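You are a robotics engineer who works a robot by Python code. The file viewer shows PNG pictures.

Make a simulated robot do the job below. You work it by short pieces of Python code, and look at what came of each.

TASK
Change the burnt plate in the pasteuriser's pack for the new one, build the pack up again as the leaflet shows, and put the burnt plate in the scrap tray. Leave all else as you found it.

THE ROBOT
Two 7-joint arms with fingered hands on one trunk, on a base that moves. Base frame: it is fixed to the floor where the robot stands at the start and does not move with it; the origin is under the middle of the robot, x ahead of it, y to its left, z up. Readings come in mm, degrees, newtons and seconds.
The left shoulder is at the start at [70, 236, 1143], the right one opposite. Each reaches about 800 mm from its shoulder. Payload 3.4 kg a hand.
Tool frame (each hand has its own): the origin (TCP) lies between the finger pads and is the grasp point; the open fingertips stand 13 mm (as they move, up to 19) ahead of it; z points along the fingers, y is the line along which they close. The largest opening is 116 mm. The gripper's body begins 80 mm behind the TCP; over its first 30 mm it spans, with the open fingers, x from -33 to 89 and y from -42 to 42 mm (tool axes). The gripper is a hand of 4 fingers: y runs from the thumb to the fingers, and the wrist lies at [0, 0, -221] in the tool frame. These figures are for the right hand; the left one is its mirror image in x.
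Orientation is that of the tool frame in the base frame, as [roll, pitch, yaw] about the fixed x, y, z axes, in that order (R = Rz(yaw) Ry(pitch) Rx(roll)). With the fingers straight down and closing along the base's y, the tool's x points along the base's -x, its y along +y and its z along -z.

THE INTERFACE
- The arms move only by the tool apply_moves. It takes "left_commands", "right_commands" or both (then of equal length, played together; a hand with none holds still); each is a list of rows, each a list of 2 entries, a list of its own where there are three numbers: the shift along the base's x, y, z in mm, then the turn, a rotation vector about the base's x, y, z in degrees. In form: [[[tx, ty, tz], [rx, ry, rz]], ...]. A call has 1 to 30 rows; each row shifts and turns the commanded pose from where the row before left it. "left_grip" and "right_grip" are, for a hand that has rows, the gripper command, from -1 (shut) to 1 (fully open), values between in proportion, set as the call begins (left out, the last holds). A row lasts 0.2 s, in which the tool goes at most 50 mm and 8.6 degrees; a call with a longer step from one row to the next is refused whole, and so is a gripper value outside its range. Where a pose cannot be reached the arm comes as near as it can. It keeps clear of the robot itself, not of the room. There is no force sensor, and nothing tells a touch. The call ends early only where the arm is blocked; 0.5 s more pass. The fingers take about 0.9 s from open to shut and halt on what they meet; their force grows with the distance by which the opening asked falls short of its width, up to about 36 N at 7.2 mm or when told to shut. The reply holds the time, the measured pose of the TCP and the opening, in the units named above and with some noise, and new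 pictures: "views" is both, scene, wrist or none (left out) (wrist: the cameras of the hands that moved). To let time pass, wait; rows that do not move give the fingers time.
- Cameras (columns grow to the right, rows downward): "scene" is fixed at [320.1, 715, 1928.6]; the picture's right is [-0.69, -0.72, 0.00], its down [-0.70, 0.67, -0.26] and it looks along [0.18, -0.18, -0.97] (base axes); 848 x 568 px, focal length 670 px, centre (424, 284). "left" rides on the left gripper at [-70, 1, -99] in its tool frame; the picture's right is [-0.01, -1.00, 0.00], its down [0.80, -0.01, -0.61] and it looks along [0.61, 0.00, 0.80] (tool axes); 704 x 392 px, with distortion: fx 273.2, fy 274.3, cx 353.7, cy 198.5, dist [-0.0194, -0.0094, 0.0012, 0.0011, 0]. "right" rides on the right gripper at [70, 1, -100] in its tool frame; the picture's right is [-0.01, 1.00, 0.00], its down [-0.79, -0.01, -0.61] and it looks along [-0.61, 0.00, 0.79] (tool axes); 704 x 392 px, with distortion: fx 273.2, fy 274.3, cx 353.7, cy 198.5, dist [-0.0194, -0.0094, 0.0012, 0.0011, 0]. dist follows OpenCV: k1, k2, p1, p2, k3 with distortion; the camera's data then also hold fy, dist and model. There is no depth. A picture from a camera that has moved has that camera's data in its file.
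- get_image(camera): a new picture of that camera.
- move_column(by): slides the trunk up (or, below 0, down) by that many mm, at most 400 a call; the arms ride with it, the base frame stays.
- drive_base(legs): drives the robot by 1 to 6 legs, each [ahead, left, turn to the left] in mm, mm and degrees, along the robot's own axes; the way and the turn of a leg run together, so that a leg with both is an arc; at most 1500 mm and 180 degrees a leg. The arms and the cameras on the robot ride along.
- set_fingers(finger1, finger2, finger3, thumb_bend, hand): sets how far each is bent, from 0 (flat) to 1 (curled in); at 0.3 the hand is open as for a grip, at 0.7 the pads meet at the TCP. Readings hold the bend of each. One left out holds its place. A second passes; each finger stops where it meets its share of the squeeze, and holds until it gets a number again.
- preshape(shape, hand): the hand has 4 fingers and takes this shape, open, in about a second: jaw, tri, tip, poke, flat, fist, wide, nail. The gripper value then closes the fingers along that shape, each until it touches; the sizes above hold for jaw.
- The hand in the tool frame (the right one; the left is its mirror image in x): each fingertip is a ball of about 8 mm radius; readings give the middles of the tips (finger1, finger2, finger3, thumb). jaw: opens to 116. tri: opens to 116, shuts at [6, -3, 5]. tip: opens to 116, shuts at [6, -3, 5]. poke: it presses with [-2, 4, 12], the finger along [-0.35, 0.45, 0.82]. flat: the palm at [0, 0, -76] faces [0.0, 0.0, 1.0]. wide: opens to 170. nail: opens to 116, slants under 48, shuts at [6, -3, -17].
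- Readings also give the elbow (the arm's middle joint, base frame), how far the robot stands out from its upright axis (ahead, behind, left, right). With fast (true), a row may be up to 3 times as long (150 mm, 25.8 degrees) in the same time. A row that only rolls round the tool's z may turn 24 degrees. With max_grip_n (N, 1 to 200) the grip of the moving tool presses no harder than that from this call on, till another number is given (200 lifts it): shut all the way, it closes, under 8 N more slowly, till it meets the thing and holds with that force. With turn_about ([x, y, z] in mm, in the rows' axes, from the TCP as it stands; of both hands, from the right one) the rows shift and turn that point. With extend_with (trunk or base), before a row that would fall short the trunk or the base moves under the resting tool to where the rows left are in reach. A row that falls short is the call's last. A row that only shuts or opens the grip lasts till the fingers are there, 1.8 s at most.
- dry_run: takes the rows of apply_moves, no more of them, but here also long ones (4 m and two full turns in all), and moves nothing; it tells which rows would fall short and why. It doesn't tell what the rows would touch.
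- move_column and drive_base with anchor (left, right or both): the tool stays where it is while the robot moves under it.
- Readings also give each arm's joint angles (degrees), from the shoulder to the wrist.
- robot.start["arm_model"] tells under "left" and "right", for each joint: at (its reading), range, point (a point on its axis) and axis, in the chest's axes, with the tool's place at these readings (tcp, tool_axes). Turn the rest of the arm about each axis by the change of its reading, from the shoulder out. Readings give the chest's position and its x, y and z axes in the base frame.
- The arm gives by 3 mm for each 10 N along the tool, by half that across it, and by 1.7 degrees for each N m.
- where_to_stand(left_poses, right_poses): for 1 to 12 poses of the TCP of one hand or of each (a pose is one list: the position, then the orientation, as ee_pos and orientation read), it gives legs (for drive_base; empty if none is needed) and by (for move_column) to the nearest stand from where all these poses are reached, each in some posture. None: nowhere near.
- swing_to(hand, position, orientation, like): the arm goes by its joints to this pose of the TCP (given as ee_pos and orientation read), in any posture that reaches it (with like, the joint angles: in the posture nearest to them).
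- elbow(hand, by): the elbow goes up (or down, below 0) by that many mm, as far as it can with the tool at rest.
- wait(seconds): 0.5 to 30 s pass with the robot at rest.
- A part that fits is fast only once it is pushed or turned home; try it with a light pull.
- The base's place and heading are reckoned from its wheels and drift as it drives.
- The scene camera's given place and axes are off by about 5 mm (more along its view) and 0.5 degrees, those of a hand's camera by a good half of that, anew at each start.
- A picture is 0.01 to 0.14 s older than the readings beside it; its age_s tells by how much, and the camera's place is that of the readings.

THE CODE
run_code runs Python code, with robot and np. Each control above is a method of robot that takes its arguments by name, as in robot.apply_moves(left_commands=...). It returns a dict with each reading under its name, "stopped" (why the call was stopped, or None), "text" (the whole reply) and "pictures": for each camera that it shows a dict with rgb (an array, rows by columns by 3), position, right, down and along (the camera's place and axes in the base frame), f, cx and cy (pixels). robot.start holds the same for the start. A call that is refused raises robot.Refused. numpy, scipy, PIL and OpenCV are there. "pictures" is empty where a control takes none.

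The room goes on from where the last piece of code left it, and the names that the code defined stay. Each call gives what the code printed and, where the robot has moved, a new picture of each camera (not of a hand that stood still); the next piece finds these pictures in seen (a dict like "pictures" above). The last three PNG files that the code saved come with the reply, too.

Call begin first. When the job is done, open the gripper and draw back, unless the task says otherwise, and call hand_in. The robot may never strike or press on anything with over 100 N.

Request:
begin()

```text
The code runs in /workdir/runs/start0.
time: 0.0
left_ee_pos: [279.1, 370.1, 994.0]
left_orientation: [-179.9, -0.1, 179.9]
left_grip_width: 115.8
left_shape: jaw
left_bend: [0.3, 0.3, 0.3, 0.3]
left_fingertips: [[-19.8, 64.8, 5.4], [19.1, 65.9, 4.8], [18.5, -65.9, 5.2], [-19.4, -66.5, 5.1]]
left_joint angles: [-39.3, 70.8, 62.7, 139.0, 96.6, -115.3, 125.2]
left_elbow: [38.0, 500.6, 1082.2]
right_ee_pos: [343.8, 53.7, 1076.5]
right_orientation: [-179.8, -0.1, 180.0]
right_grip_width: 115.9
right_shape: jaw
right_bend: [0.3, 0.3, 0.3, 0.3]
right_fingertips: [[19.6, 65.9, 5.7], [-19.1, 66.5, 5.3], [-19.2, -65.3, 5.1], [19.0, -66.3, 4.0]]
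right_joint angles: [92.1, 2.7, -64.3, 97.2, 95.7, -115.2, 6.3]
right_elbow: [342.6, -224.7, 1168.2]
trunk travel left (down, up): [-650.0, 290.0]
robot x, y, heading: [-3.4, 1.5, -0.2]
stands out: [411.0, 263.0, 574.0, 299.0]
chest position: [2.7, 2.6, 1143.3]
chest axes: [[1.0, 0.0, -0.0019], [0.0, 1.0, -0.0016], [0.0019, 0.0016, 1.0]]
at 0 s; pictures: scene, right, left
```

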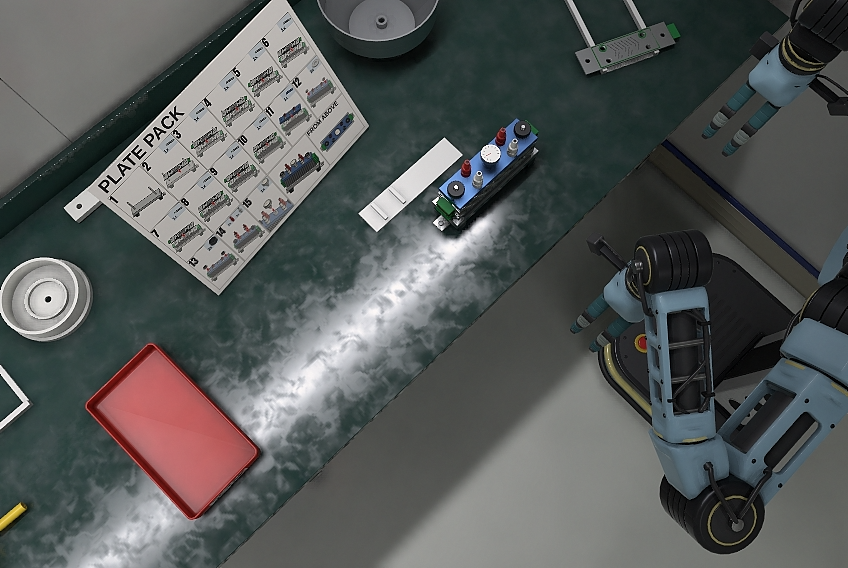

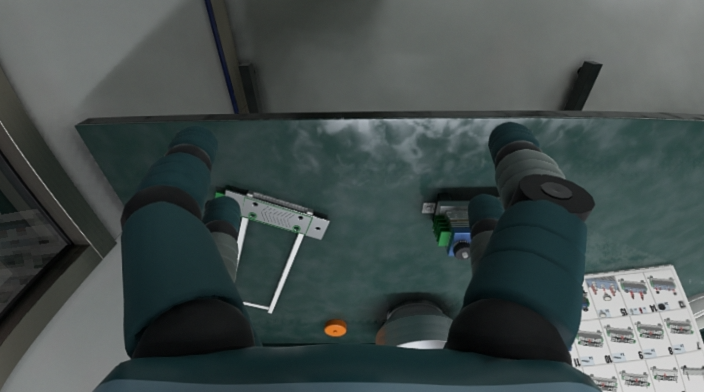

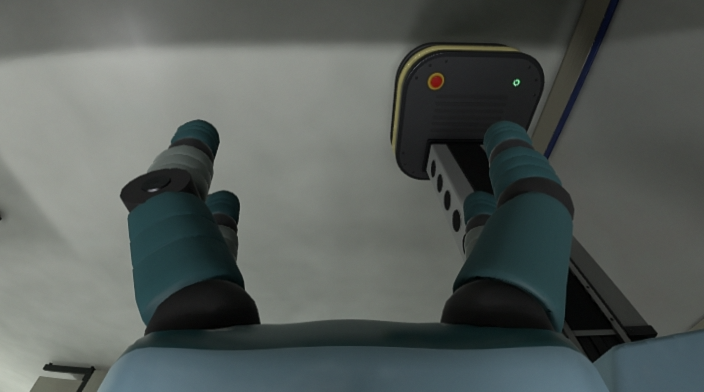

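```python
from PIL import Image
import cv2, json
print(robot.start.keys())
for k,v in robot.start.items():
    if k not in ('pictures','text'): print(k, v)
P=robot.start['pictures']
for c in P:
    print(c,{k:v for k,v in P[c].items() if k!='rgb'})
def crop(rgb,box,scale,name):
    im=Image.fromarray(rgb).crop(box)
    im=im.resize((int(im.width*scale),int(im.height*scale)),Image.LANCZOS)
    im.save(name)
rgb=P['scene']['rgb']
crop(rgb,(60,0,380,300),4,'a.png')
crop(rgb,(340,90,560,260),6,'b.png')
crop(rgb,(530,0,720,100),6,'c.png')
```

```text
dict_keys(['stopped', 'text', 'time', 'left_ee_pos', 'left_orientation', 'left_grip_width', 'left_shape', 'left_bend', 'left_fingertips', 'left_joint angles', 'left_elbow', 'right_ee_pos', 'right_orientation', 'right_grip_width', 'right_shape', 'right_bend', 'right_fingertips', 'right_joint angles', 'right_elbow', 'trunk travel left (down, up)', 'robot x, y, heading', 'stands out', 'chest position', 'chest axes', 'pictures', 'arm_model'])
stopped None
time 0.0
left_ee_pos [279.1, 370.1, 994.0]
left_orientation [-179.9, -0.1, 179.9]
left_grip_width 115.8
left_shape jaw
left_bend [0.3, 0.3, 0.3, 0.3]
left_fingertips [[-19.8, 64.8, 5.4], [19.1, 65.9, 4.8], [18.5, -65.9, 5.2], [-19.4, -66.5, 5.1]]
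left_joint angles [-39.3, 70.8, 62.7, 139.0, 96.6, -115.3, 125.2]
left_elbow [38.0, 500.6, 1082.2]
right_ee_pos [343.8, 53.7, 1076.5]
right_orientation [-179.8, -0.1, 180.0]
right_grip_width 115.9
right_shape jaw
right_bend [0.3, 0.3, 0.3, 0.3]
right_fingertips [[19.6, 65.9, 5.7], [-19.1, 66.5, 5.3], [-19.2, -65.3, 5.1], [19.0, -66.3, 4.0]]
right_joint angles [92.1, 2.7, -64.3, 97.2, 95.7, -115.2, 6.3]
right_elbow [342.6, -224.7, 1168.2]
trunk travel left (down, up) [-650.0, 290.0]
robot x, y, heading [-3.4, 1.5, -0.2]
stands out [411.0, 263.0, 574.0, 299.0]
chest position [2.7, 2.6, 1143.3]
chest axes [[1.0, 0.0, -0.0019], [0.0, 1.0, -0.0016], [0.0019, 0.0016, 1.0]]
arm_model {'left': {'at': [-39.27, 70.83, 62.69, 139.04, 96.58, -115.29, 125.24], 'range': [[-66.0, 170.0], [-23.0, 147.0], [-147.0, 147.0], [2.0, 144.0], [-164.0, 164.0], [-115.0, 115.0], [-172.0, 172.0]], 'point': [[67.9, 167.3, 0.5], [67.9, 234.2, 0.6], [50.8, 311.8, -20.2], [36.5, 501.0, -58.2], [123.4, 474.3, -13.6], [275.6, 366.5, 74.7], [275.7, 366.6, 19.7]], 'axis': [[0.0, -1.0, -0.0016], [0.7753, 0.001, -0.6316], [0.2074, -0.945, 0.253], [0.4152, -0.1492, -0.8974], [-0.7373, 0.5227, -0.428], [-0.577, -0.8167, -0.0034], [-0.0027, -0.0022, 1.0]], 'slides': [False, False, False, False, False, False, False], 'tcp': [276.2, 367.0, -146.7], 'tool_axes': [[-1.0, 0.0, -0.0027], [0.0, 1.0, 0.0022], [0.0027, 0.0022, -1.0]]}, 'right': {'at': [92.14, 2.65, -64.35, 97.18, 95.72, -115.2, 6.28], 'range': [[-66.0, 170.0], [-23.0, 147.0], [-147.0, 147.0], [2.0, 144.0], [-164.0, 164.0], [-115.0, 115.0], [-172.0, 172.0]], 'point': [[67.9, -171.1, -0.1], [67.9, -238.0, -0.2], [149.8, -241.8, 3.0], [341.6, -224.8, 23.0], [360.3, -135.7, 67.2], [339.6, 49.8, 155.4], [339.8, 49.9, 100.4]], 'axis': [[0.0, -1.0, -0.0016], [0.0392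, 0.0016, -0.9992], [0.9982, -0.0463, 0.039], [-0.0553, -0.4339, 0.8992], [-0.1002, 0.8985, 0.4274], [0.994, 0.1094, 0.0031], [0.0028, 0.0022, -1.0]], 'slides': [False, False, False, False, False, False, False], 'tcp': [340.3, 50.3, -66.0], 'tool_axes': [[-1.0, 0.0, -0.0028], [0.0, 1.0, 0.0022], [0.0028, 0.0022, -1.0]]}}
scene {'position': array([ 320.1,  715. , 1928.6]), 'right': array([-0.6901, -0.7237,  0.    ]), 'down': array([-0.6997,  0.6672, -0.2556]), 'along': array([ 0.185 , -0.1764, -0.9668]), 'f': 670.1, 'cx': 424.0, 'cy': 284.0, 'age_s': 0.031}
right {'position': array([ 276.1,   53.1, 1175.6]), 'right': array([ 1.e-02,  1.e+00, -1.e-04]), 'down': array([ 0.7951, -0.0079,  0.6064]), 'along': array([ 0.6063, -0.0061, -0.7951]), 'f': 273.2, 'cx': 353.7, 'cy': 198.5, 'fy': 274.3, 'dist': array([-0.0194, -0.0094,  0.0012,  0.0011,  0.    ]), 'model': 'radial', 'age_s': 0.054}
left {'position': array([ 352.3,  371.2, 1093.5]), 'right': array([ 8.e-03, -1.e+00,  9.e-04]), 'down': array([-0.7948, -0.0058,  0.6068]), 'along': array([-0.6068, -0.0056, -0.7949]), 'f': 273.2, 'cx': 353.7, 'cy': 198.5, 'fy': 274.3, 'dist': array([-0.0194, -0.0094,  0.0012,  0.0011,  0.    ]), 'model': 'radial', 'age_s': 0.043}
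at 0 s; pictures: a.png, b.png, c.png
```

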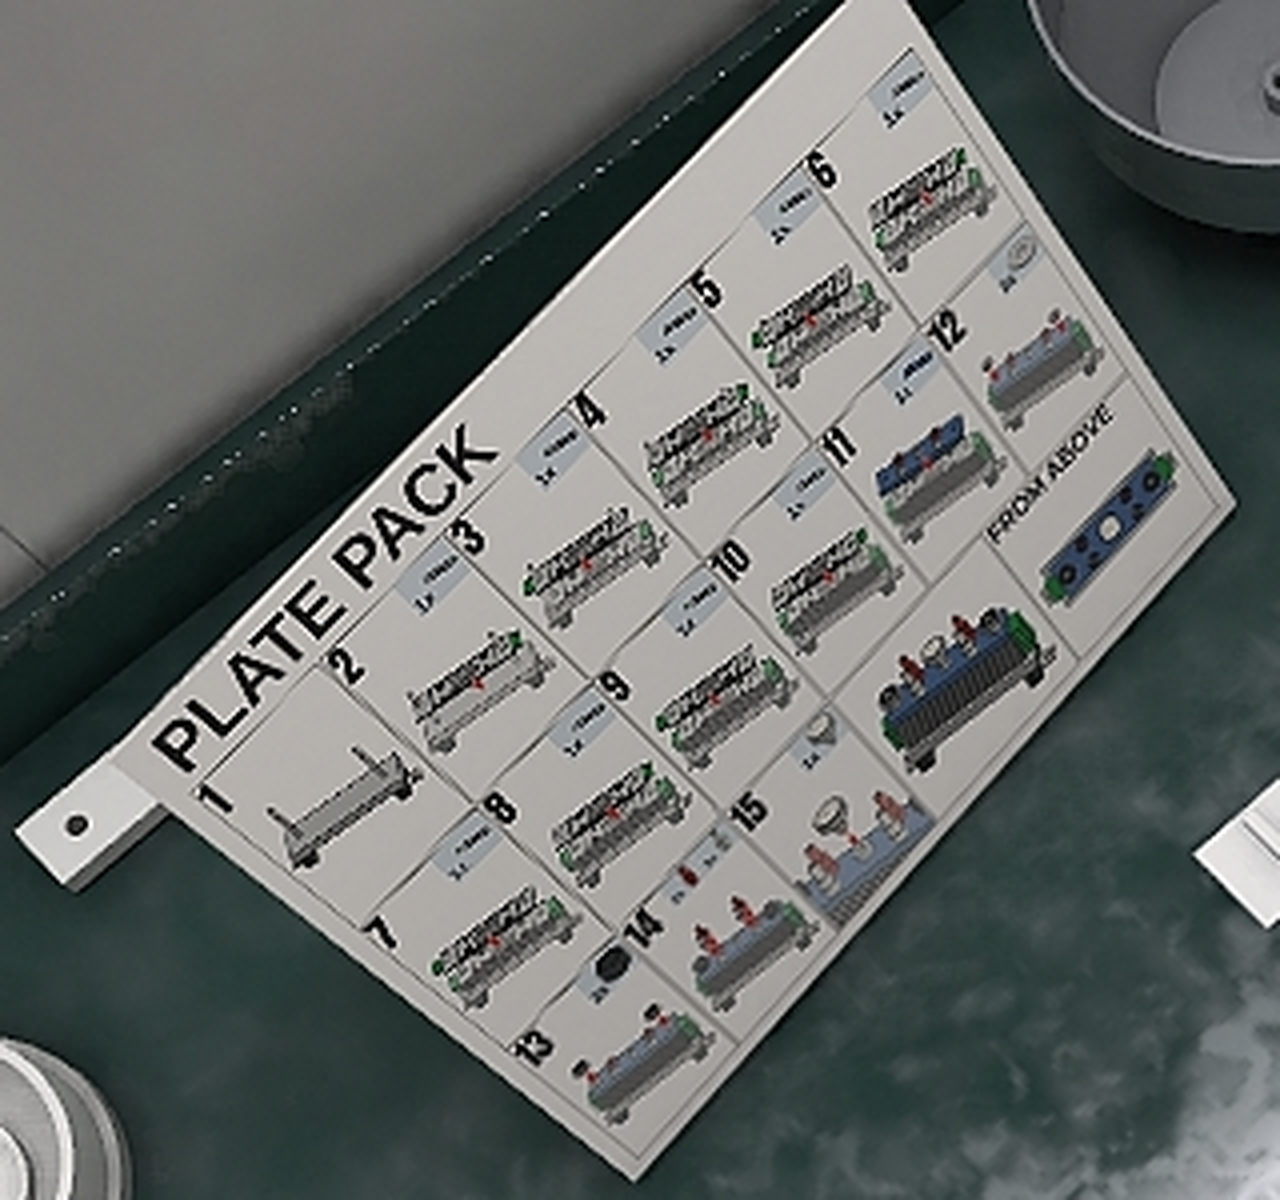

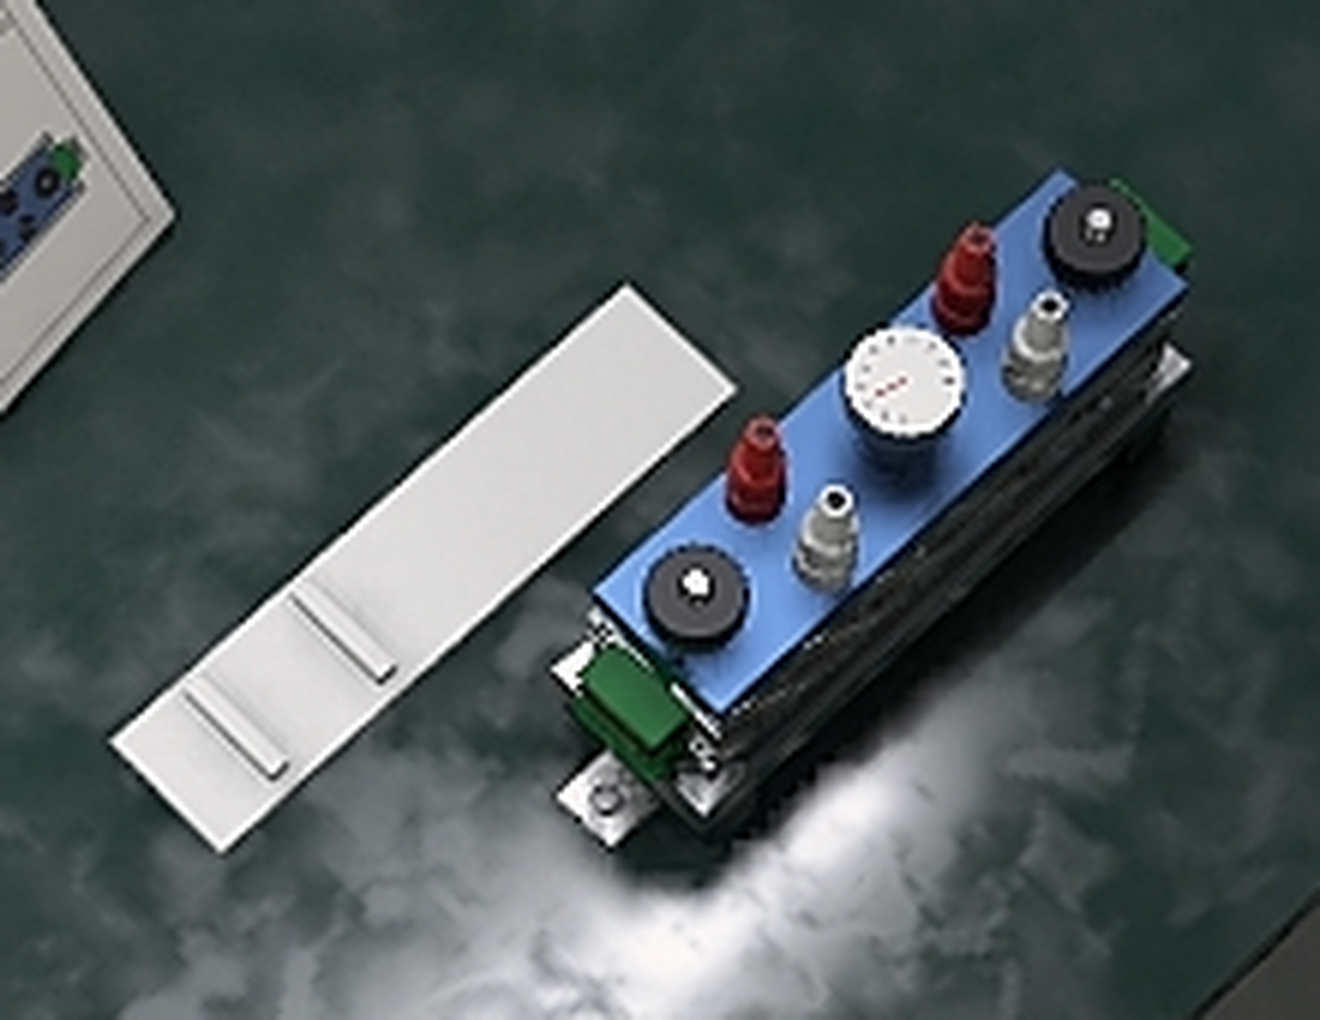

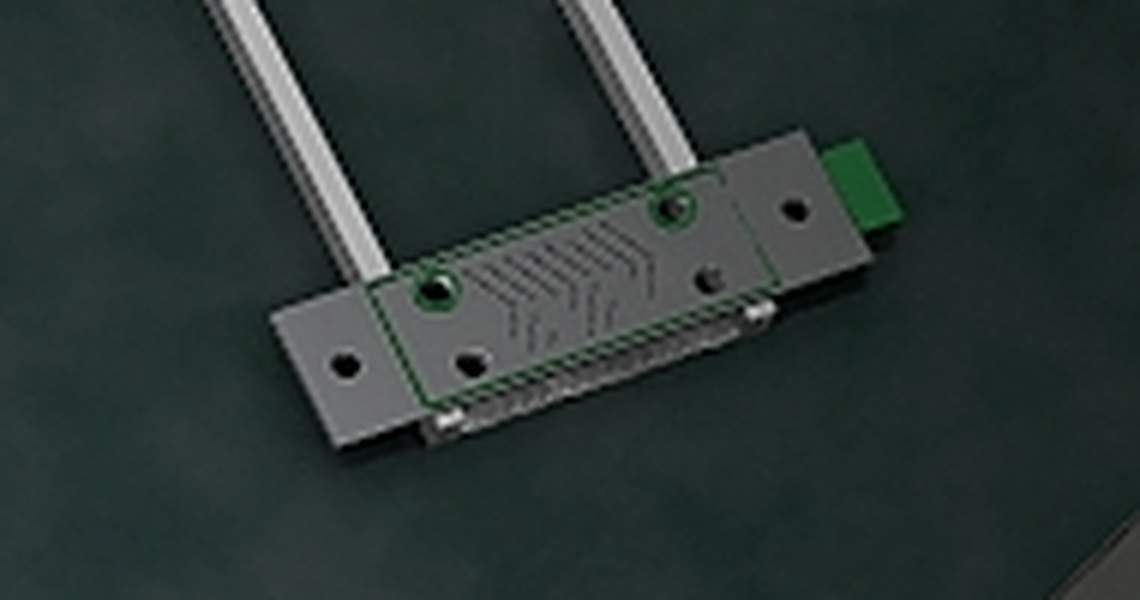

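```python
from scipy.spatial.transform import Rotation as Rot
np.set_printoptions(precision=1,suppress=True)
def ray(cam,u,v):
    if 'dist' in cam:
        K=np.array([[cam['f'],0,cam['cx']],[0,cam['fy'],cam['cy']],[0,0,1.]])
        p=cv2.undistortPoints(np.array([[[u,v]]],float),K,np.array(cam['dist'],float))[0,0]
    else:
        p=np.array([(u-cam['cx'])/cam['f'],(v-cam['cy'])/cam['f']])
    d=np.array(cam['right'])*p[0]+np.array(cam['down'])*p[1]+np.array(cam['along'])
    return np.array(cam['position'],float),d/np.linalg.norm(d)
def onz(cam,u,v,z):
    o,d=ray(cam,u,v); return o+d*(z-o[2])/d[2]
def tri(obs):
    A=np.zeros((3,3));b=np.zeros(3);rs=[]
    for cam,u,v in obs:
        o,d=ray(cam,u,v);M=np.eye(3)-np.outer(d,d);A+=M;b+=M@o;rs.append((o,M))
    p=np.linalg.solve(A,b)
    return p,np.array([np.linalg.norm(M@(p-o)) for o,M in rs])
def proj(cam,p):
    p=np.atleast_2d(np.array(p,float))-cam['position']
    R=np.array([cam['right'],cam['down'],cam['along']]);q=p@R.T
    if 'dist' in cam:
        K=np.array([[cam['f'],0,cam['cx']],[0,cam['fy'],cam['cy']],[0,0,1.]])
        return cv2.projectPoints(q,np.zeros(3),np.zeros(3),K,np.array(cam['dist'],float))[0][:,0,:].squeeze()
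    return (q[:,:2]/q[:,2:]*cam['f']+[cam['cx'],cam['cy']]).squeeze()
S0=P['scene'];R0=P['right']
crop(R0['rgb'],(200,170,520,350),4,'a.png')
print(tri([(S0,530+345/6,366/6),(R0,317,228)]))
print(tri([(S0,530+340/6,449/6),(R0,328,219)]))
print(tri([(S0,530+272/6,316/6),(R0,321,240)]))
print(tri([(S0,786,13),(R0,77,125)]))
```

```text
(array([639.8, -22.7, 793.7]), array([2.3, 2.3]))
(array([620.7,  -0.9, 790.4]), array([3.1, 3.1]))
(array([667.2, -16.6, 798.3]), array([1.9, 1.9]))
(array([ 455. , -460.8,  711.7]), array([3.2, 3.2]))
at 0 s; pictures: a.png
```

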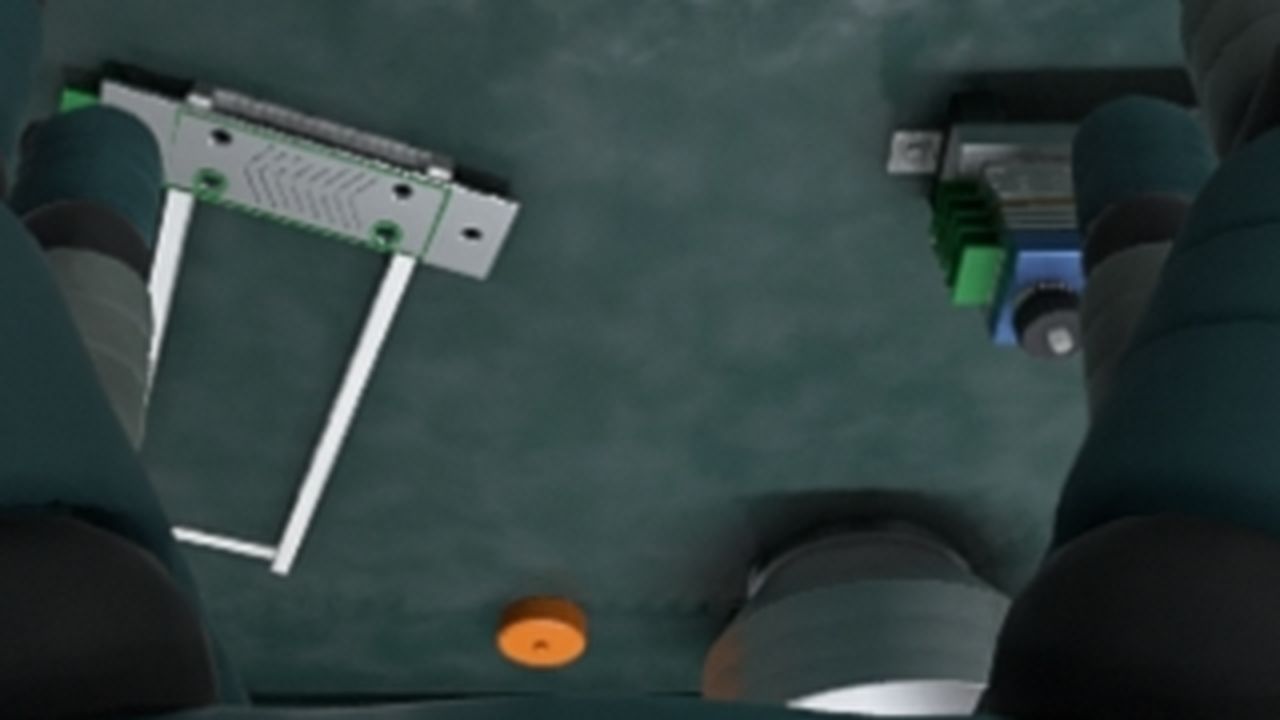

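```python
print('ear',tri([(S0,340+1180/6,90+365/6),(R0,200+955/4,170+125/4)]))
print('nut R',tri([(S0,340+1098/6,90+219/6),(R0,200+1060/4,170+340/4)]))
print('cover corner',tri([(S0,340+1187/6,90+288/6),(R0,200+1018/4,170+252/4)]))
for n,(u,v) in dict(ear=(441,223),edge1=(218,567),edge2=(786,13),edge3=(500,296),stripA=(358,213),stripB=(377,232),stripC=(463,155),stripD=(445,137),trayA=(150,344),trayB=(260,452),trayC=(194,519),trayD=(86,406),lfA=(219,294),lfB=(369,126),bowl=(380,21),bowl2=(46,298),backedge=(0,215),be2=(260,0),bl=(75,205)).items():
    print(n,onz(S0,u,v,775))
```

```text
ear (array([569.2, 192.9, 809.3]), array([6., 6.]))
nut R (array([598.8, 217.5, 899.3]), array([2.8, 2.8]))
cover corner (array([572.9, 203.1, 877.1]), array([1.7, 1.7]))
ear [602.8 402.6 775. ]
edge1 [ 429.2 1066.9  775. ]
edge2 [ 447.2 -403.5  775. ]
edge3 [432.  422.2 775. ]
stripA [721.7 499.2 775. ]
stripB [670.6 498.9 775. ]
stripC [671.5 278.8 775. ]
stripD [721.5 277.4 775. ]
trayA [791.6 923.9 775. ]
trayB [519.8 903.  775. ]
trayC [ 512.8 1049.1  775. ]
trayD [ 782. 1068.  775.]
lfA [778.5 780.3 775. ]
lfB [837.5 365.9 775. ]
bowl [992.3 194.8 775. ]
bowl2 [ 984.2 1006.7  775. ]
backedge [1171.  976.  775.]
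be2 [1194.1  336.   775. ]
bl [1092.2  865.1  775. ]
at 0 s; pictures: none, as the robot has not moved
```

```python
L0=P['left']
for uv in [(245,65),(592,63),(250,110),(575,108)]: print(uv,onz(R0,*uv,30))
for z in (150,250,350):
  print(z,[onz(L0,*uv,z) for uv in [(470,43),(393,120),(543,90),(415,178)]], onz(S0,644,343,z))
print(tri([(S0,644,343),(L0,435,81)]))
crop(L0['rgb'],(350,0,704,392),3,'a.png')
crop(R0['rgb'],(0,0,704,392),2,'b.png')
print(robot.where_to_stand(left_poses=[[600,380,850,180,0,180],[600,380,1000,180,0,180],[700,450,790,180,0,180]],right_poses=[[600,220,850,180,0,180],[600,220,1000,180,0,180],[650,-100,790,180,0,180]])['text'])
```

```text
(245, 65) [ 496.5 -371.2   30. ]
(592, 63) [492.8 982.6  30. ]
(250, 110) [ 673.1 -392.7   30. ]
(575, 108) [672.5 995.4  30. ]
150 [array([231.5,  13.9, 150. ]), array([-15.3, 227.1, 150. ]), array([  97.1, -270.9,  150. ]), array([-260.3,  113.3,  150. ])] [134.6  76.3 150. ]
250 [array([244.3,  51.8, 250. ]), array([ 23.6, 242.3, 250. ]), array([ 124.1, -202.8,  250. ]), array([-195.4,  140.6,  250. ])] [145.  112.2 250. ]
350 [array([257.1,  89.7, 350. ]), array([ 62.6, 257.6, 350. ]), array([ 151.2, -134.8,  350. ]), array([-130.5,  168. ,  350. ])] [155.5 148.1 350. ]
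(array([154.4, 140. , 308.4]), array([7., 7.]))
legs: [[225.0, 150.0, 0.0]]
by: 0.0
at 0 s; pictures: scene, a.png, b.png
```

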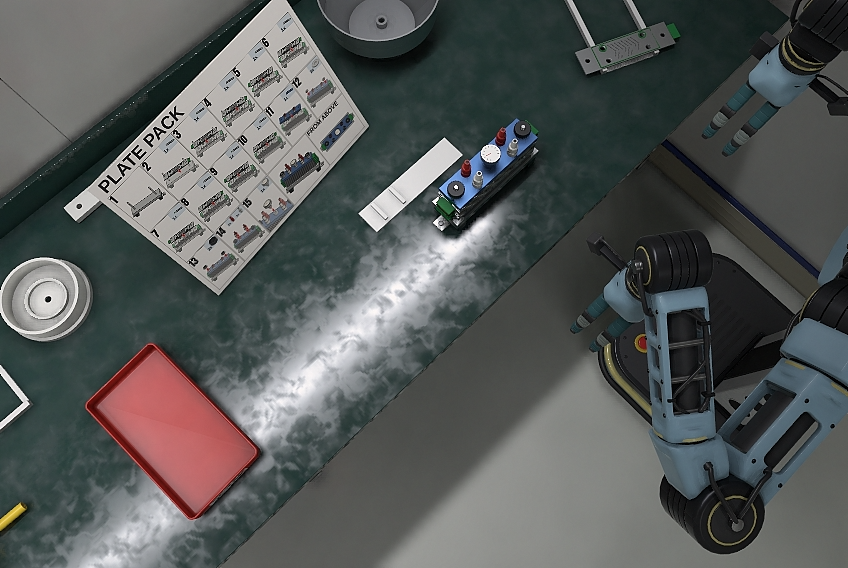

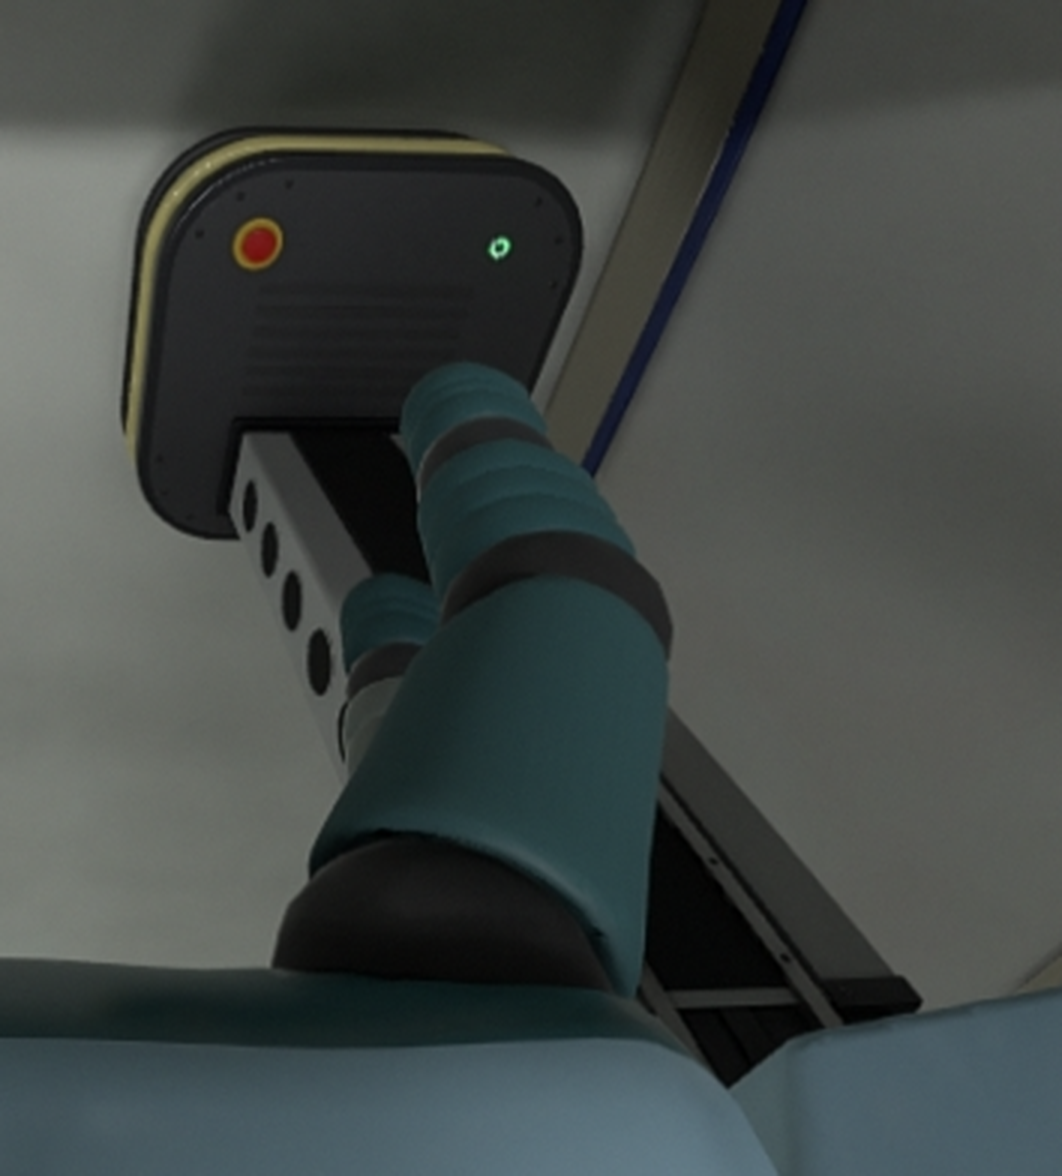

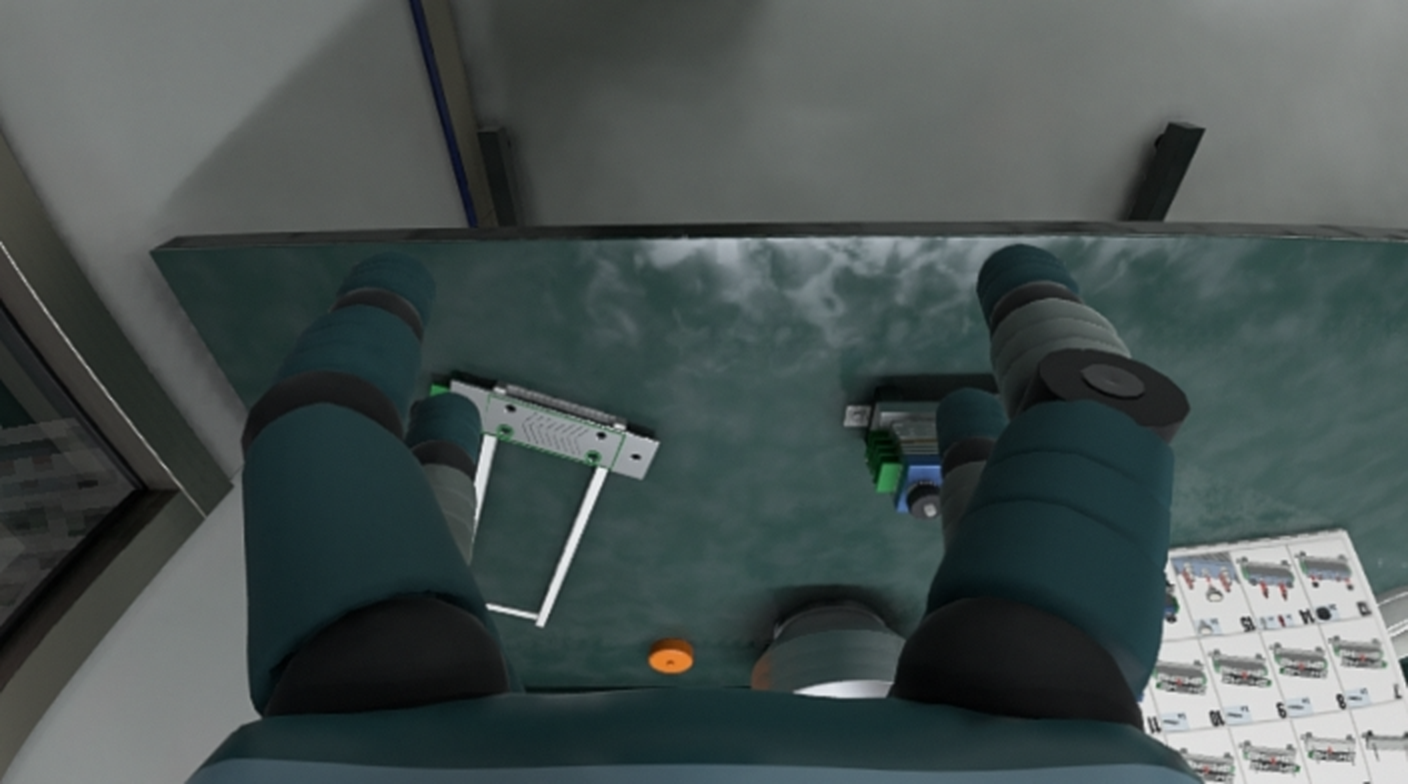

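```python
r=robot.drive_base(legs=[[0,300,0],[160,0,0]])
print(r['text'])
```

```text
time: 4.1
left_ee_pos: [436.9, 672.5, 994.6]
left_orientation: [-179.9, -0.1, -179.5]
left_grip_width: 115.8
left_shape: jaw
left_bend: [0.3, 0.3, 0.3, 0.3]
left_fingertips: [[-19.8, 64.8, 5.4], [19.1, 65.9, 4.8], [18.5, -65.9, 5.2], [-19.4, -66.5, 5.1]]
left_joint angles: [-39.3, 70.8, 62.7, 139.0, 96.6, -115.3, 125.2]
left_elbow: [194.2, 802.9, 1083.7]
right_ee_pos: [503.7, 355.6, 1076.2]
right_orientation: [-179.9, -0.2, -179.5]
right_grip_width: 115.9
right_shape: jaw
right_bend: [0.3, 0.3, 0.3, 0.3]
right_fingertips: [[19.6, 65.9, 5.7], [-19.1, 66.5, 5.3], [-19.2, -65.3, 5.1], [19.0, -66.3, 4.0]]
right_joint angles: [92.2, 2.6, -64.3, 97.1, 95.8, -115.3, 6.3]
right_elbow: [507.9, 80.7, 1168.7]
trunk travel left (down, up): [-650.0, 290.0]
robot x, y, heading: [159.4, 299.7, 0.4]
stands out: [411.0, 263.0, 573.0, 299.0]
chest position: [162.7, 301.7, 1144.4]
chest axes: [[1.0, 0.0094, -0.0014], [-0.0094, 1.0, -0.0016], [0.0013, 0.0016, 1.0]]
at 4 s; pictures: scene, right, left
```

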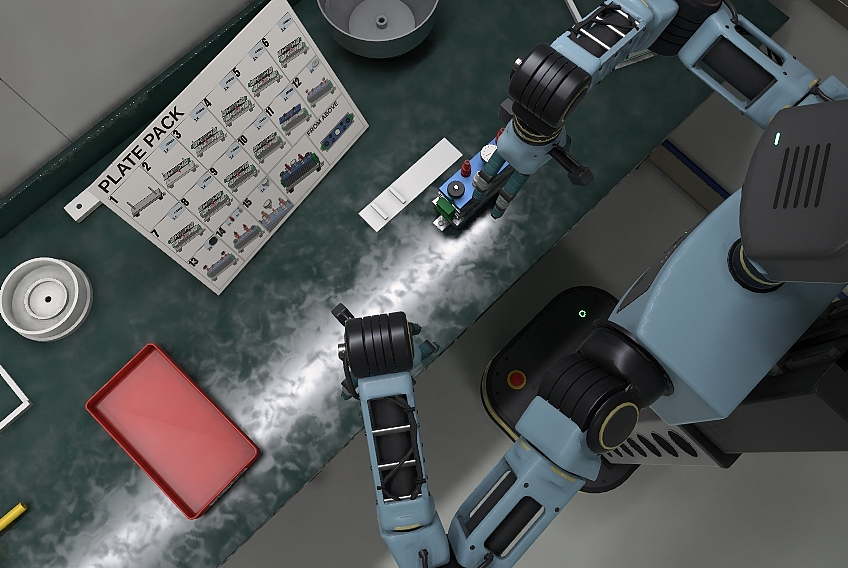

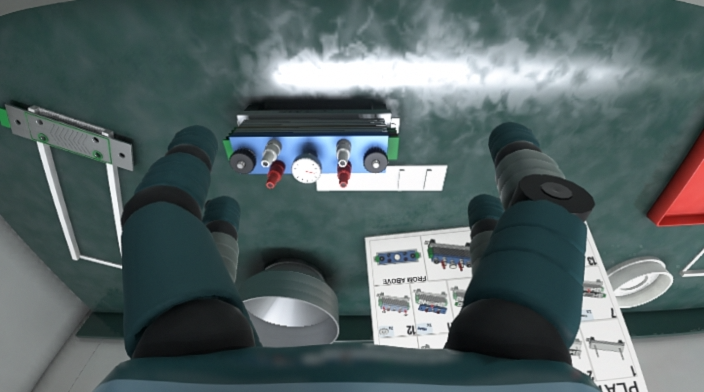

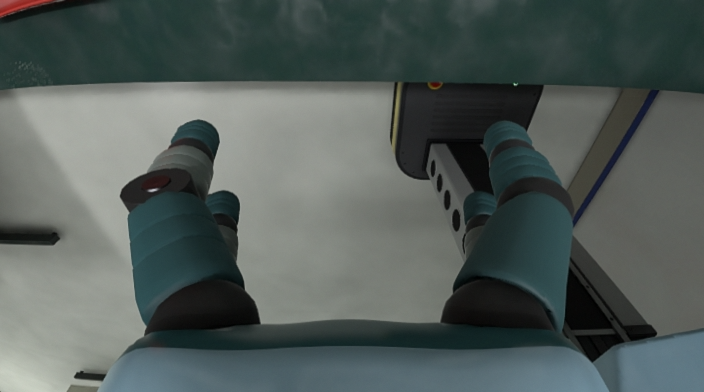

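```python
ST={'r':r}
def upd(r):
    if 'left_ee_pos' in r: ST['r']=r
    return r
def pose(h):
    r=ST['r']; return np.array(r[h+'_ee_pos'],float),Rot.from_euler('xyz',r[h+'_orientation'],degrees=True)
RD=Rot.from_matrix(np.diag([-1.,1,-1]))
def Rz(a): return Rot.from_euler('z',a,degrees=True)
def Ry(a): return Rot.from_euler('y',a,degrees=True)
def Rx(a): return Rot.from_euler('x',a,degrees=True)
def down(yaw): return Rz(yaw)*RD
def rows_to(p0,R0_,p,R,step=45,astep=8,n=None):
    d=np.array(p,float)-p0; w=(R*R0_.inv()).as_rotvec(degrees=True)
    if n is None: n=max(1,int(np.ceil(max(np.linalg.norm(d)/step,np.linalg.norm(w)/astep))))
    return [[(d/n).tolist(),(w/n).tolist()] for _ in range(n)]
def show(h):
    r=ST['r']; print(h,'pos',r[h+'_ee_pos'],'ori',r[h+'_orientation'],'w',r[h+'_grip_width'],'J',r[h+'_joint angles'],'t',r['time'],'stopped',r['stopped'])
def send(h,rows,grip=None,**kw):
    r=None
    for i in range(0,len(rows),30):
        a={h+'_commands':rows[i:i+30]}
        if grip is not None: a[h+'_grip']=grip
        r=upd(robot.apply_moves(**a,**kw))
        if r['stopped']: print('STOPPED',r['stopped']); break
    return r
def goto(h,p=None,R=None,step=45,astep=8,grip=None,quiet=False,**kw):
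    p0,R0_=pose(h)
    if p is None: p=p0
    if R is None: R=R0_
    r=send(h,rows_to(p0,R0_,p,R,step,astep),grip,**kw)
    if not quiet: show(h)
    return r
def dry(h,*wps):
    p0,R0_=pose(h);rows=[]
    for p,R in wps:
        rows+=rows_to(p0,R0_,p,R,n=1);p0=np.array(p,float);R0_=R
    t=robot.dry_run(**{h+'_commands':rows})
    print(t['text']); return t
def eul(R): return R.as_euler('xyz',degrees=True).tolist()
def pic(c): 
    r=robot.get_image(camera=c); return r['pictures'][c]
R1=seen['right']
print(tri([(S0,369,126),(R1,365,237)]))
print(tri([(S0,219,294),(R0,1345/2,532/2)]))
print(tri([(S0,445,137),(R1,317,191)]),tri([(S0,358,213),(R1,443,191)]),tri([(S0,377,232),(R1,447,166)]))
print(tri([(S0,490.7,153.5),(R1,306.5,170)]))
print(tri([(S0,340+1098/6,90+219/6),(R1,240,165),(R0,200+1060/4,170+340/4)]))
print(tri([(S0,340+695/6,90+582/6),(R1,376,163)]))
print(tri([(S0,88,187),(R1,624,352)]))
dry('left',([500,620,1000],down(-90)),([620,600,1000],down(-179)))
dry('left',([500,620,1000],down(90)),([620,600,1000],down(179)))
```

```text
(array([827.2, 374.8, 791.5]), array([4.4, 4.4]))
(array([768.9, 779.9, 794.6]), array([1.8, 1.8]))
(array([711.8, 289.2, 796. ]), array([4., 4.])) (array([709.8, 505.8, 799. ]), array([3.9, 3.9])) (array([661.5, 504.2, 796.3]), array([2.8, 2.8]))
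(array([597. , 300.3, 915.4]), array([3.5, 3.5]))
(array([599.5, 218.8, 897.6]), array([4.1, 2.6, 1.7]))
(array([595.8, 379.1, 904.2]), array([4.2, 4.2]))
(array([942.7, 818.1, 979.9]), array([22.4, 22.4]))
every row is in reach
left fingertips at the last pose, as now bent (base frame): [[601.0, 533.0, 995.0], [639.0, 534.0, 995.0], [637.0, 666.0, 995.0], [599.0, 665.0, 995.0]]
left hand would fall short: row 1, 2 (row 1: joint 7 at its end (1 is at the shoulder); short by 43.0 mm and 48.0 degrees; another posture of the arm reaches the last pose; with extend_with the robot looks for a place from which the rows are in reach)
left fingertips at the last pose, as now bent (base frame): [[599.0, 534.0, 995.0], [637.0, 533.0, 995.0], [639.0, 665.0, 995.0], [601.0, 666.0, 995.0]]
at 4 s; pictures: scene
```

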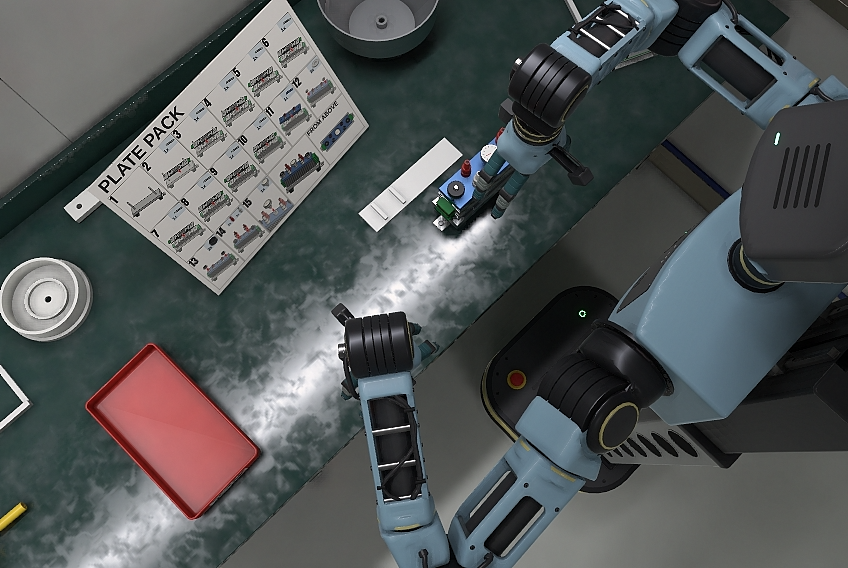

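```python
goto('left',[500,640,1000],down(-90))
goto('left',[660,600,1000],down(-179))
r=upd(robot.preshape(shape='wide',hand='left'))
L1=pic('left')
def big(cam,name,s=2,box=None,flip=True):
    im=Image.fromarray(cam['rgb'])
    if box: im=im.crop(box)
    im=im.resize((int(im.width*s),int(im.height*s)),Image.LANCZOS)
    if flip: im=im.rotate(180)
    im.save(name)
big(L1,'a.png')
```

```text
left pos [500.3, 640.4, 998.1] ori [180.0, 0.0, 90.0] w 115.8 J [-34.9, 90.5, 50.9, 129.9, 100.7, -101.8, 40.8] t 7.7 stopped None
left pos [658.4, 600.2, 1001.4] ori [-179.9, 0.3, 1.2] w 115.8 J [-52.4, 128.5, 54.0, 93.0, 112.1, -84.5, -56.3] t 10.8 stopped None
at 12 s; pictures: scene, left, a.png
```

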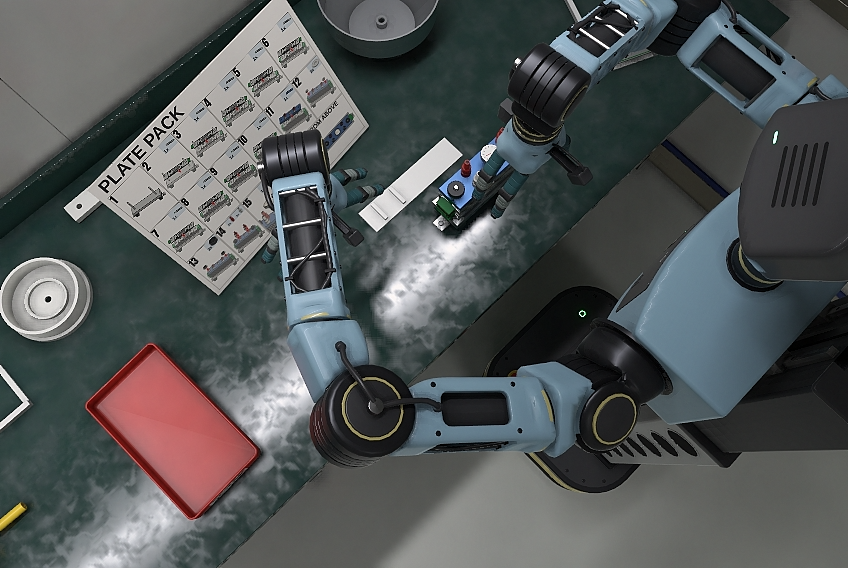

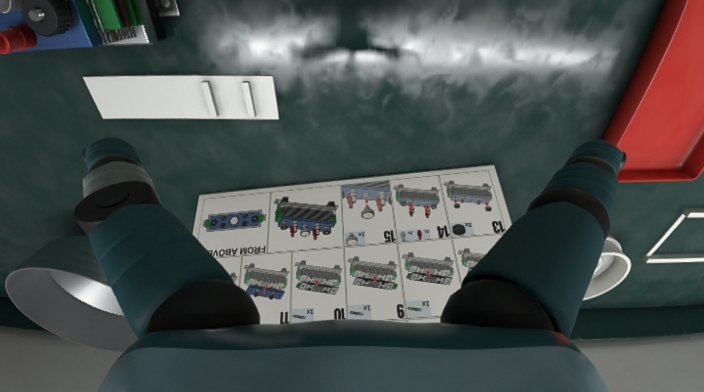

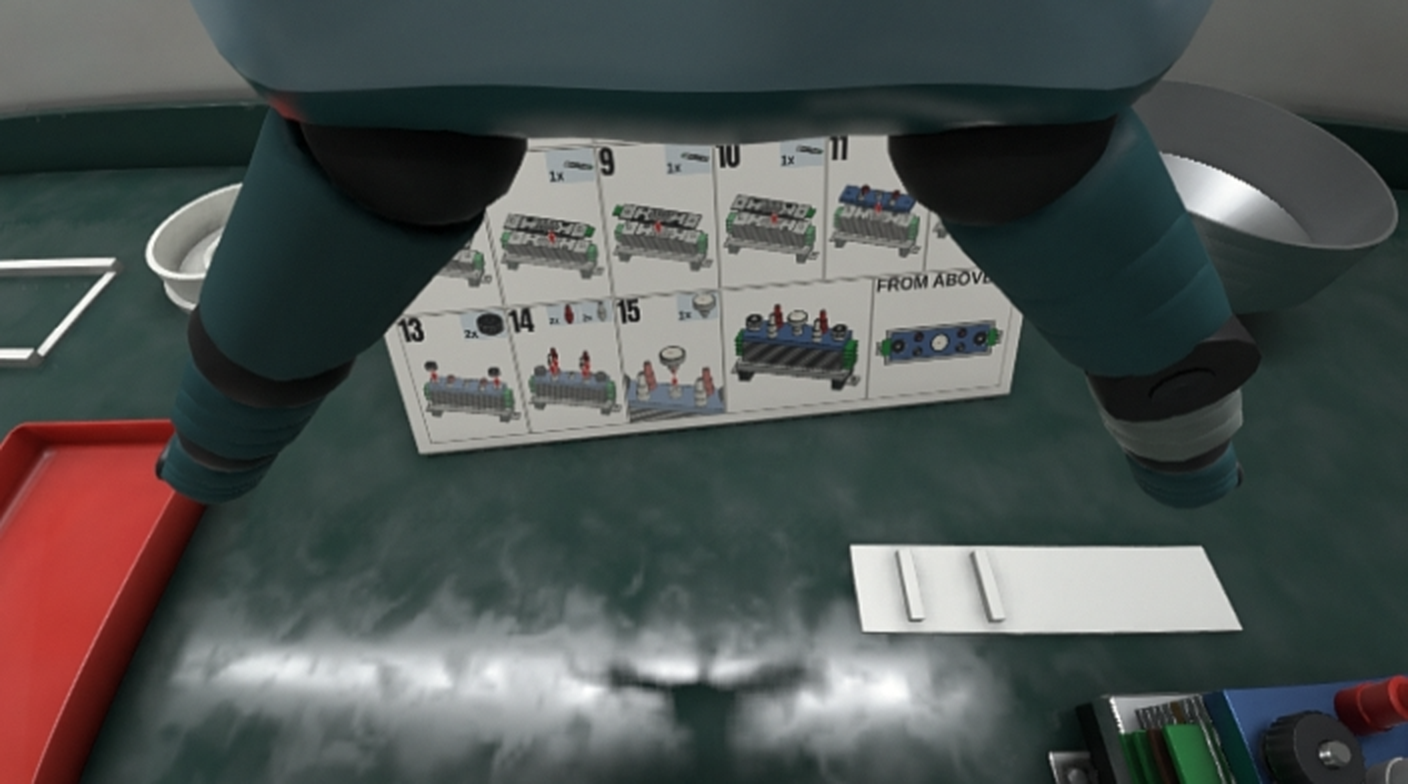

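```python
def unf(x,y,s=2): return (704-x/s-0.5,392-y/s-0.5)
A,_=tri([(S0,219,294),(L1,*unf(420,455))]);B,_2=tri([(S0,369,126),(L1,*unf(1011,394))]);print(A,_,B,_2)
C=tri([(S0,60+613/4,690/4),(L1,*unf(607,161))]);print(C)
D=tri([(S0,60+836/4,447/4),(L1,*unf(838,148))]);print(D)
n=np.cross(B-A,C[0]-A);n/=np.linalg.norm(n);print(n*100)
def onplane(cam,u,v,p0,n):
    o,d=ray(cam,u,v);return o+d*((p0-o)@n)/(d@n)
for uv in [(88,187),(60+200/4,795/4),(60+910/4,48/4),(60+480/4,690/4),(60+930/4,200/4)]: print(onplane(S0,*uv,A,n))
print(tri([(S0,358,213),(L1,*unf(850,545))]),tri([(S0,445,137),(L1,*unf(1202,546))]),tri([(S0,377,232),(L1,*unf(862,632))]),tri([(S0,463,155),(L1,*unf(1243,630))]))
```

```text
[762.7 780.1 801. ] [5.2 5.2] [846.3 362.  758.8] [1.8 1.8]
(array([876.1, 654.9, 933.3]), array([4.7, 4.7]))
(array([904.8, 519. , 925.1]), array([5., 5.]))
[-83.3 -21.8  50.8]
[ 913.3  799.3 1056.3]
[ 897.2  790.2 1026. ]
[981.4 389.8 992.3]
[891.3 690.3 973.4]
[949.1 417.2 951.2]
(array([765.8, 475.8, 649.2]), array([0.4, 0.4])) (array([727.1, 271. , 758. ]), array([0.3, 0.3])) (array([682.8, 492. , 722.1]), array([4.6, 4.6])) (array([673.9, 274.3, 762.4]), array([1.4, 1.4]))
at 12 s; pictures: none, as the robot has not moved
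```

```python
print(tri([(R1,443,191),(L1,*unf(850,545))]),tri([(R1,317,191),(L1,*unf(1202,546))]),tri([(R1,447,166),(L1,*unf(862,632))]))
B=tri([(R1,365,237),(L1,*unf(1011,394))]);print(B)
print(tri([(R1,411,329),(L1,*unf(945,140))]))
big(R1,'a.png',4,(340,200,660,392))
big(R1,'b.png',5,(200,80,460,210))
```

```text
(array([713.4, 512.3, 786.6]), array([1., 1.])) (array([719.4, 290.2, 779.2]), array([1.1, 1.1])) (array([665.8, 510.9, 782.1]), array([1., 1.]))
(array([830.9, 378.6, 782.6]), array([0.8, 0.8]))
(array([912.9, 458.3, 928.6]), array([1.2, 1.2]))
at 12 s; pictures: a.png, b.png
```

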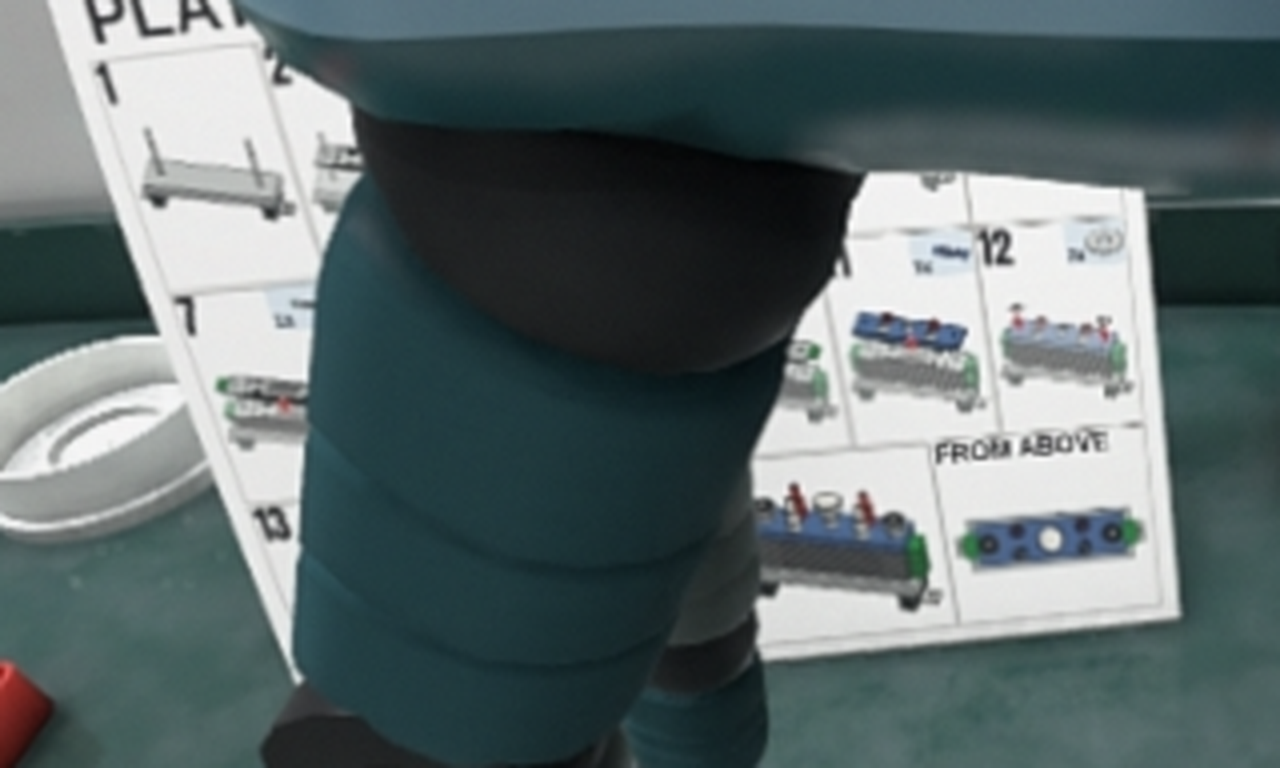

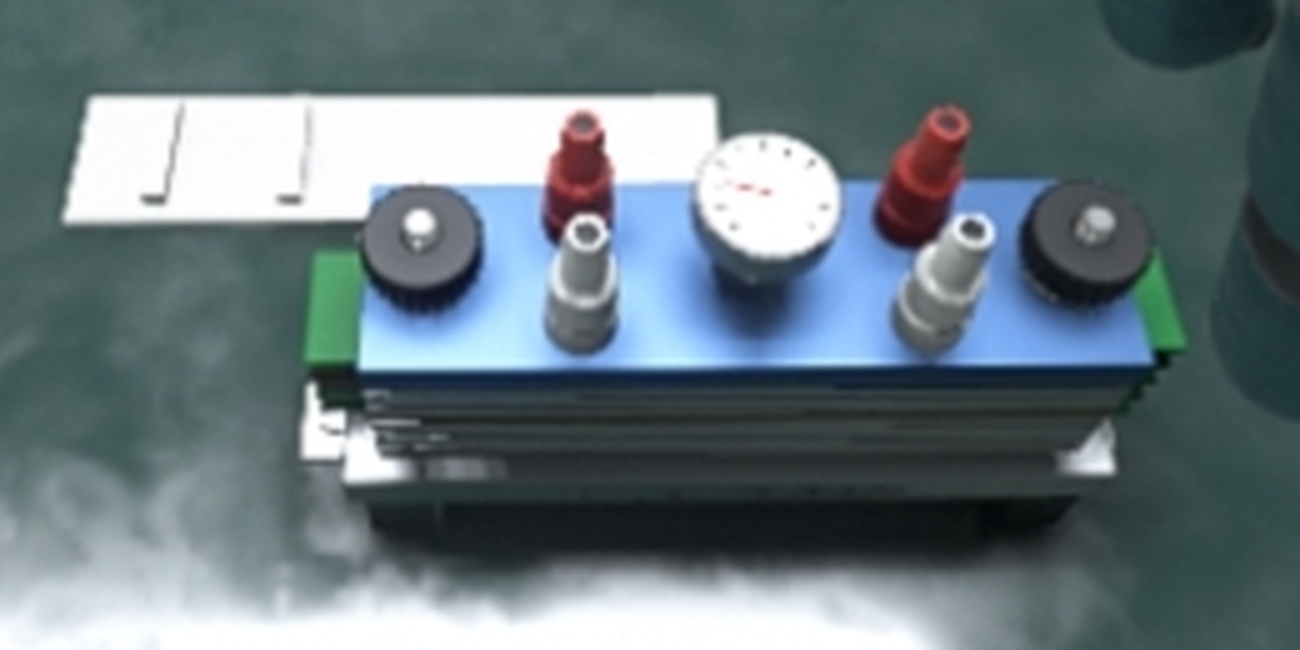

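```python
LA=np.array([772,785,780.]);LB=np.array([831,378,780.]);LC=np.array([913,458,929.])
ex=(LB-LA)/np.linalg.norm(LB-LA);n=np.cross(ex,LC-LA);n/=np.linalg.norm(n)
if n[0]>0:n=-n
ey=np.cross(n,ex); ey*=np.sign(ey[2]);print(ex*100,ey*100,n*100)
CAMT={'left':np.array([-70,1,-99.]),'right':np.array([70,1,-100.])}
Rl=Rz(8.2)*Ry(-20.5)*down(180)
print(Rl.apply([0.61,0,0.79])*100)
def lview(a,b,d=195):
    c=LA+ex*a+ey*b+n*d
    return c-Rl.apply(CAMT['left'])
for ab in [(120,190),(290,190),(290,80),(120,80)]: print(lview(*ab))
dry('left',*[(lview(*ab),Rl) for ab in [(120,190),(290,190),(290,80),(120,80)]])
```

```text
[ 14.3 -99.    0. ] [52.3  7.6 84.9] [-84.  -12.2  52.8]
[ 83.9  12.1 -52.6]
[823.7 672.2 976.1]
[848.1 503.9 976.1]
[790.6 495.6 882.7]
[766.2 663.8 882.7]
left hand would fall short: row 2, 3, 4 (row 2: joint 1, 2 at its end (1 is at the shoulder); short by 124.0 mm and 0.0 degrees; another posture of the arm reaches the last pose; with extend_with the robot looks for a place from which the rows are in reach)
left fingertips at the last pose, as now bent (base frame): [[757.0, 568.0, 889.0], [792.0, 572.0, 902.0], [767.0, 757.0, 901.0], [731.0, 753.0, 889.0]]
at 12 s; pictures: scene
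```

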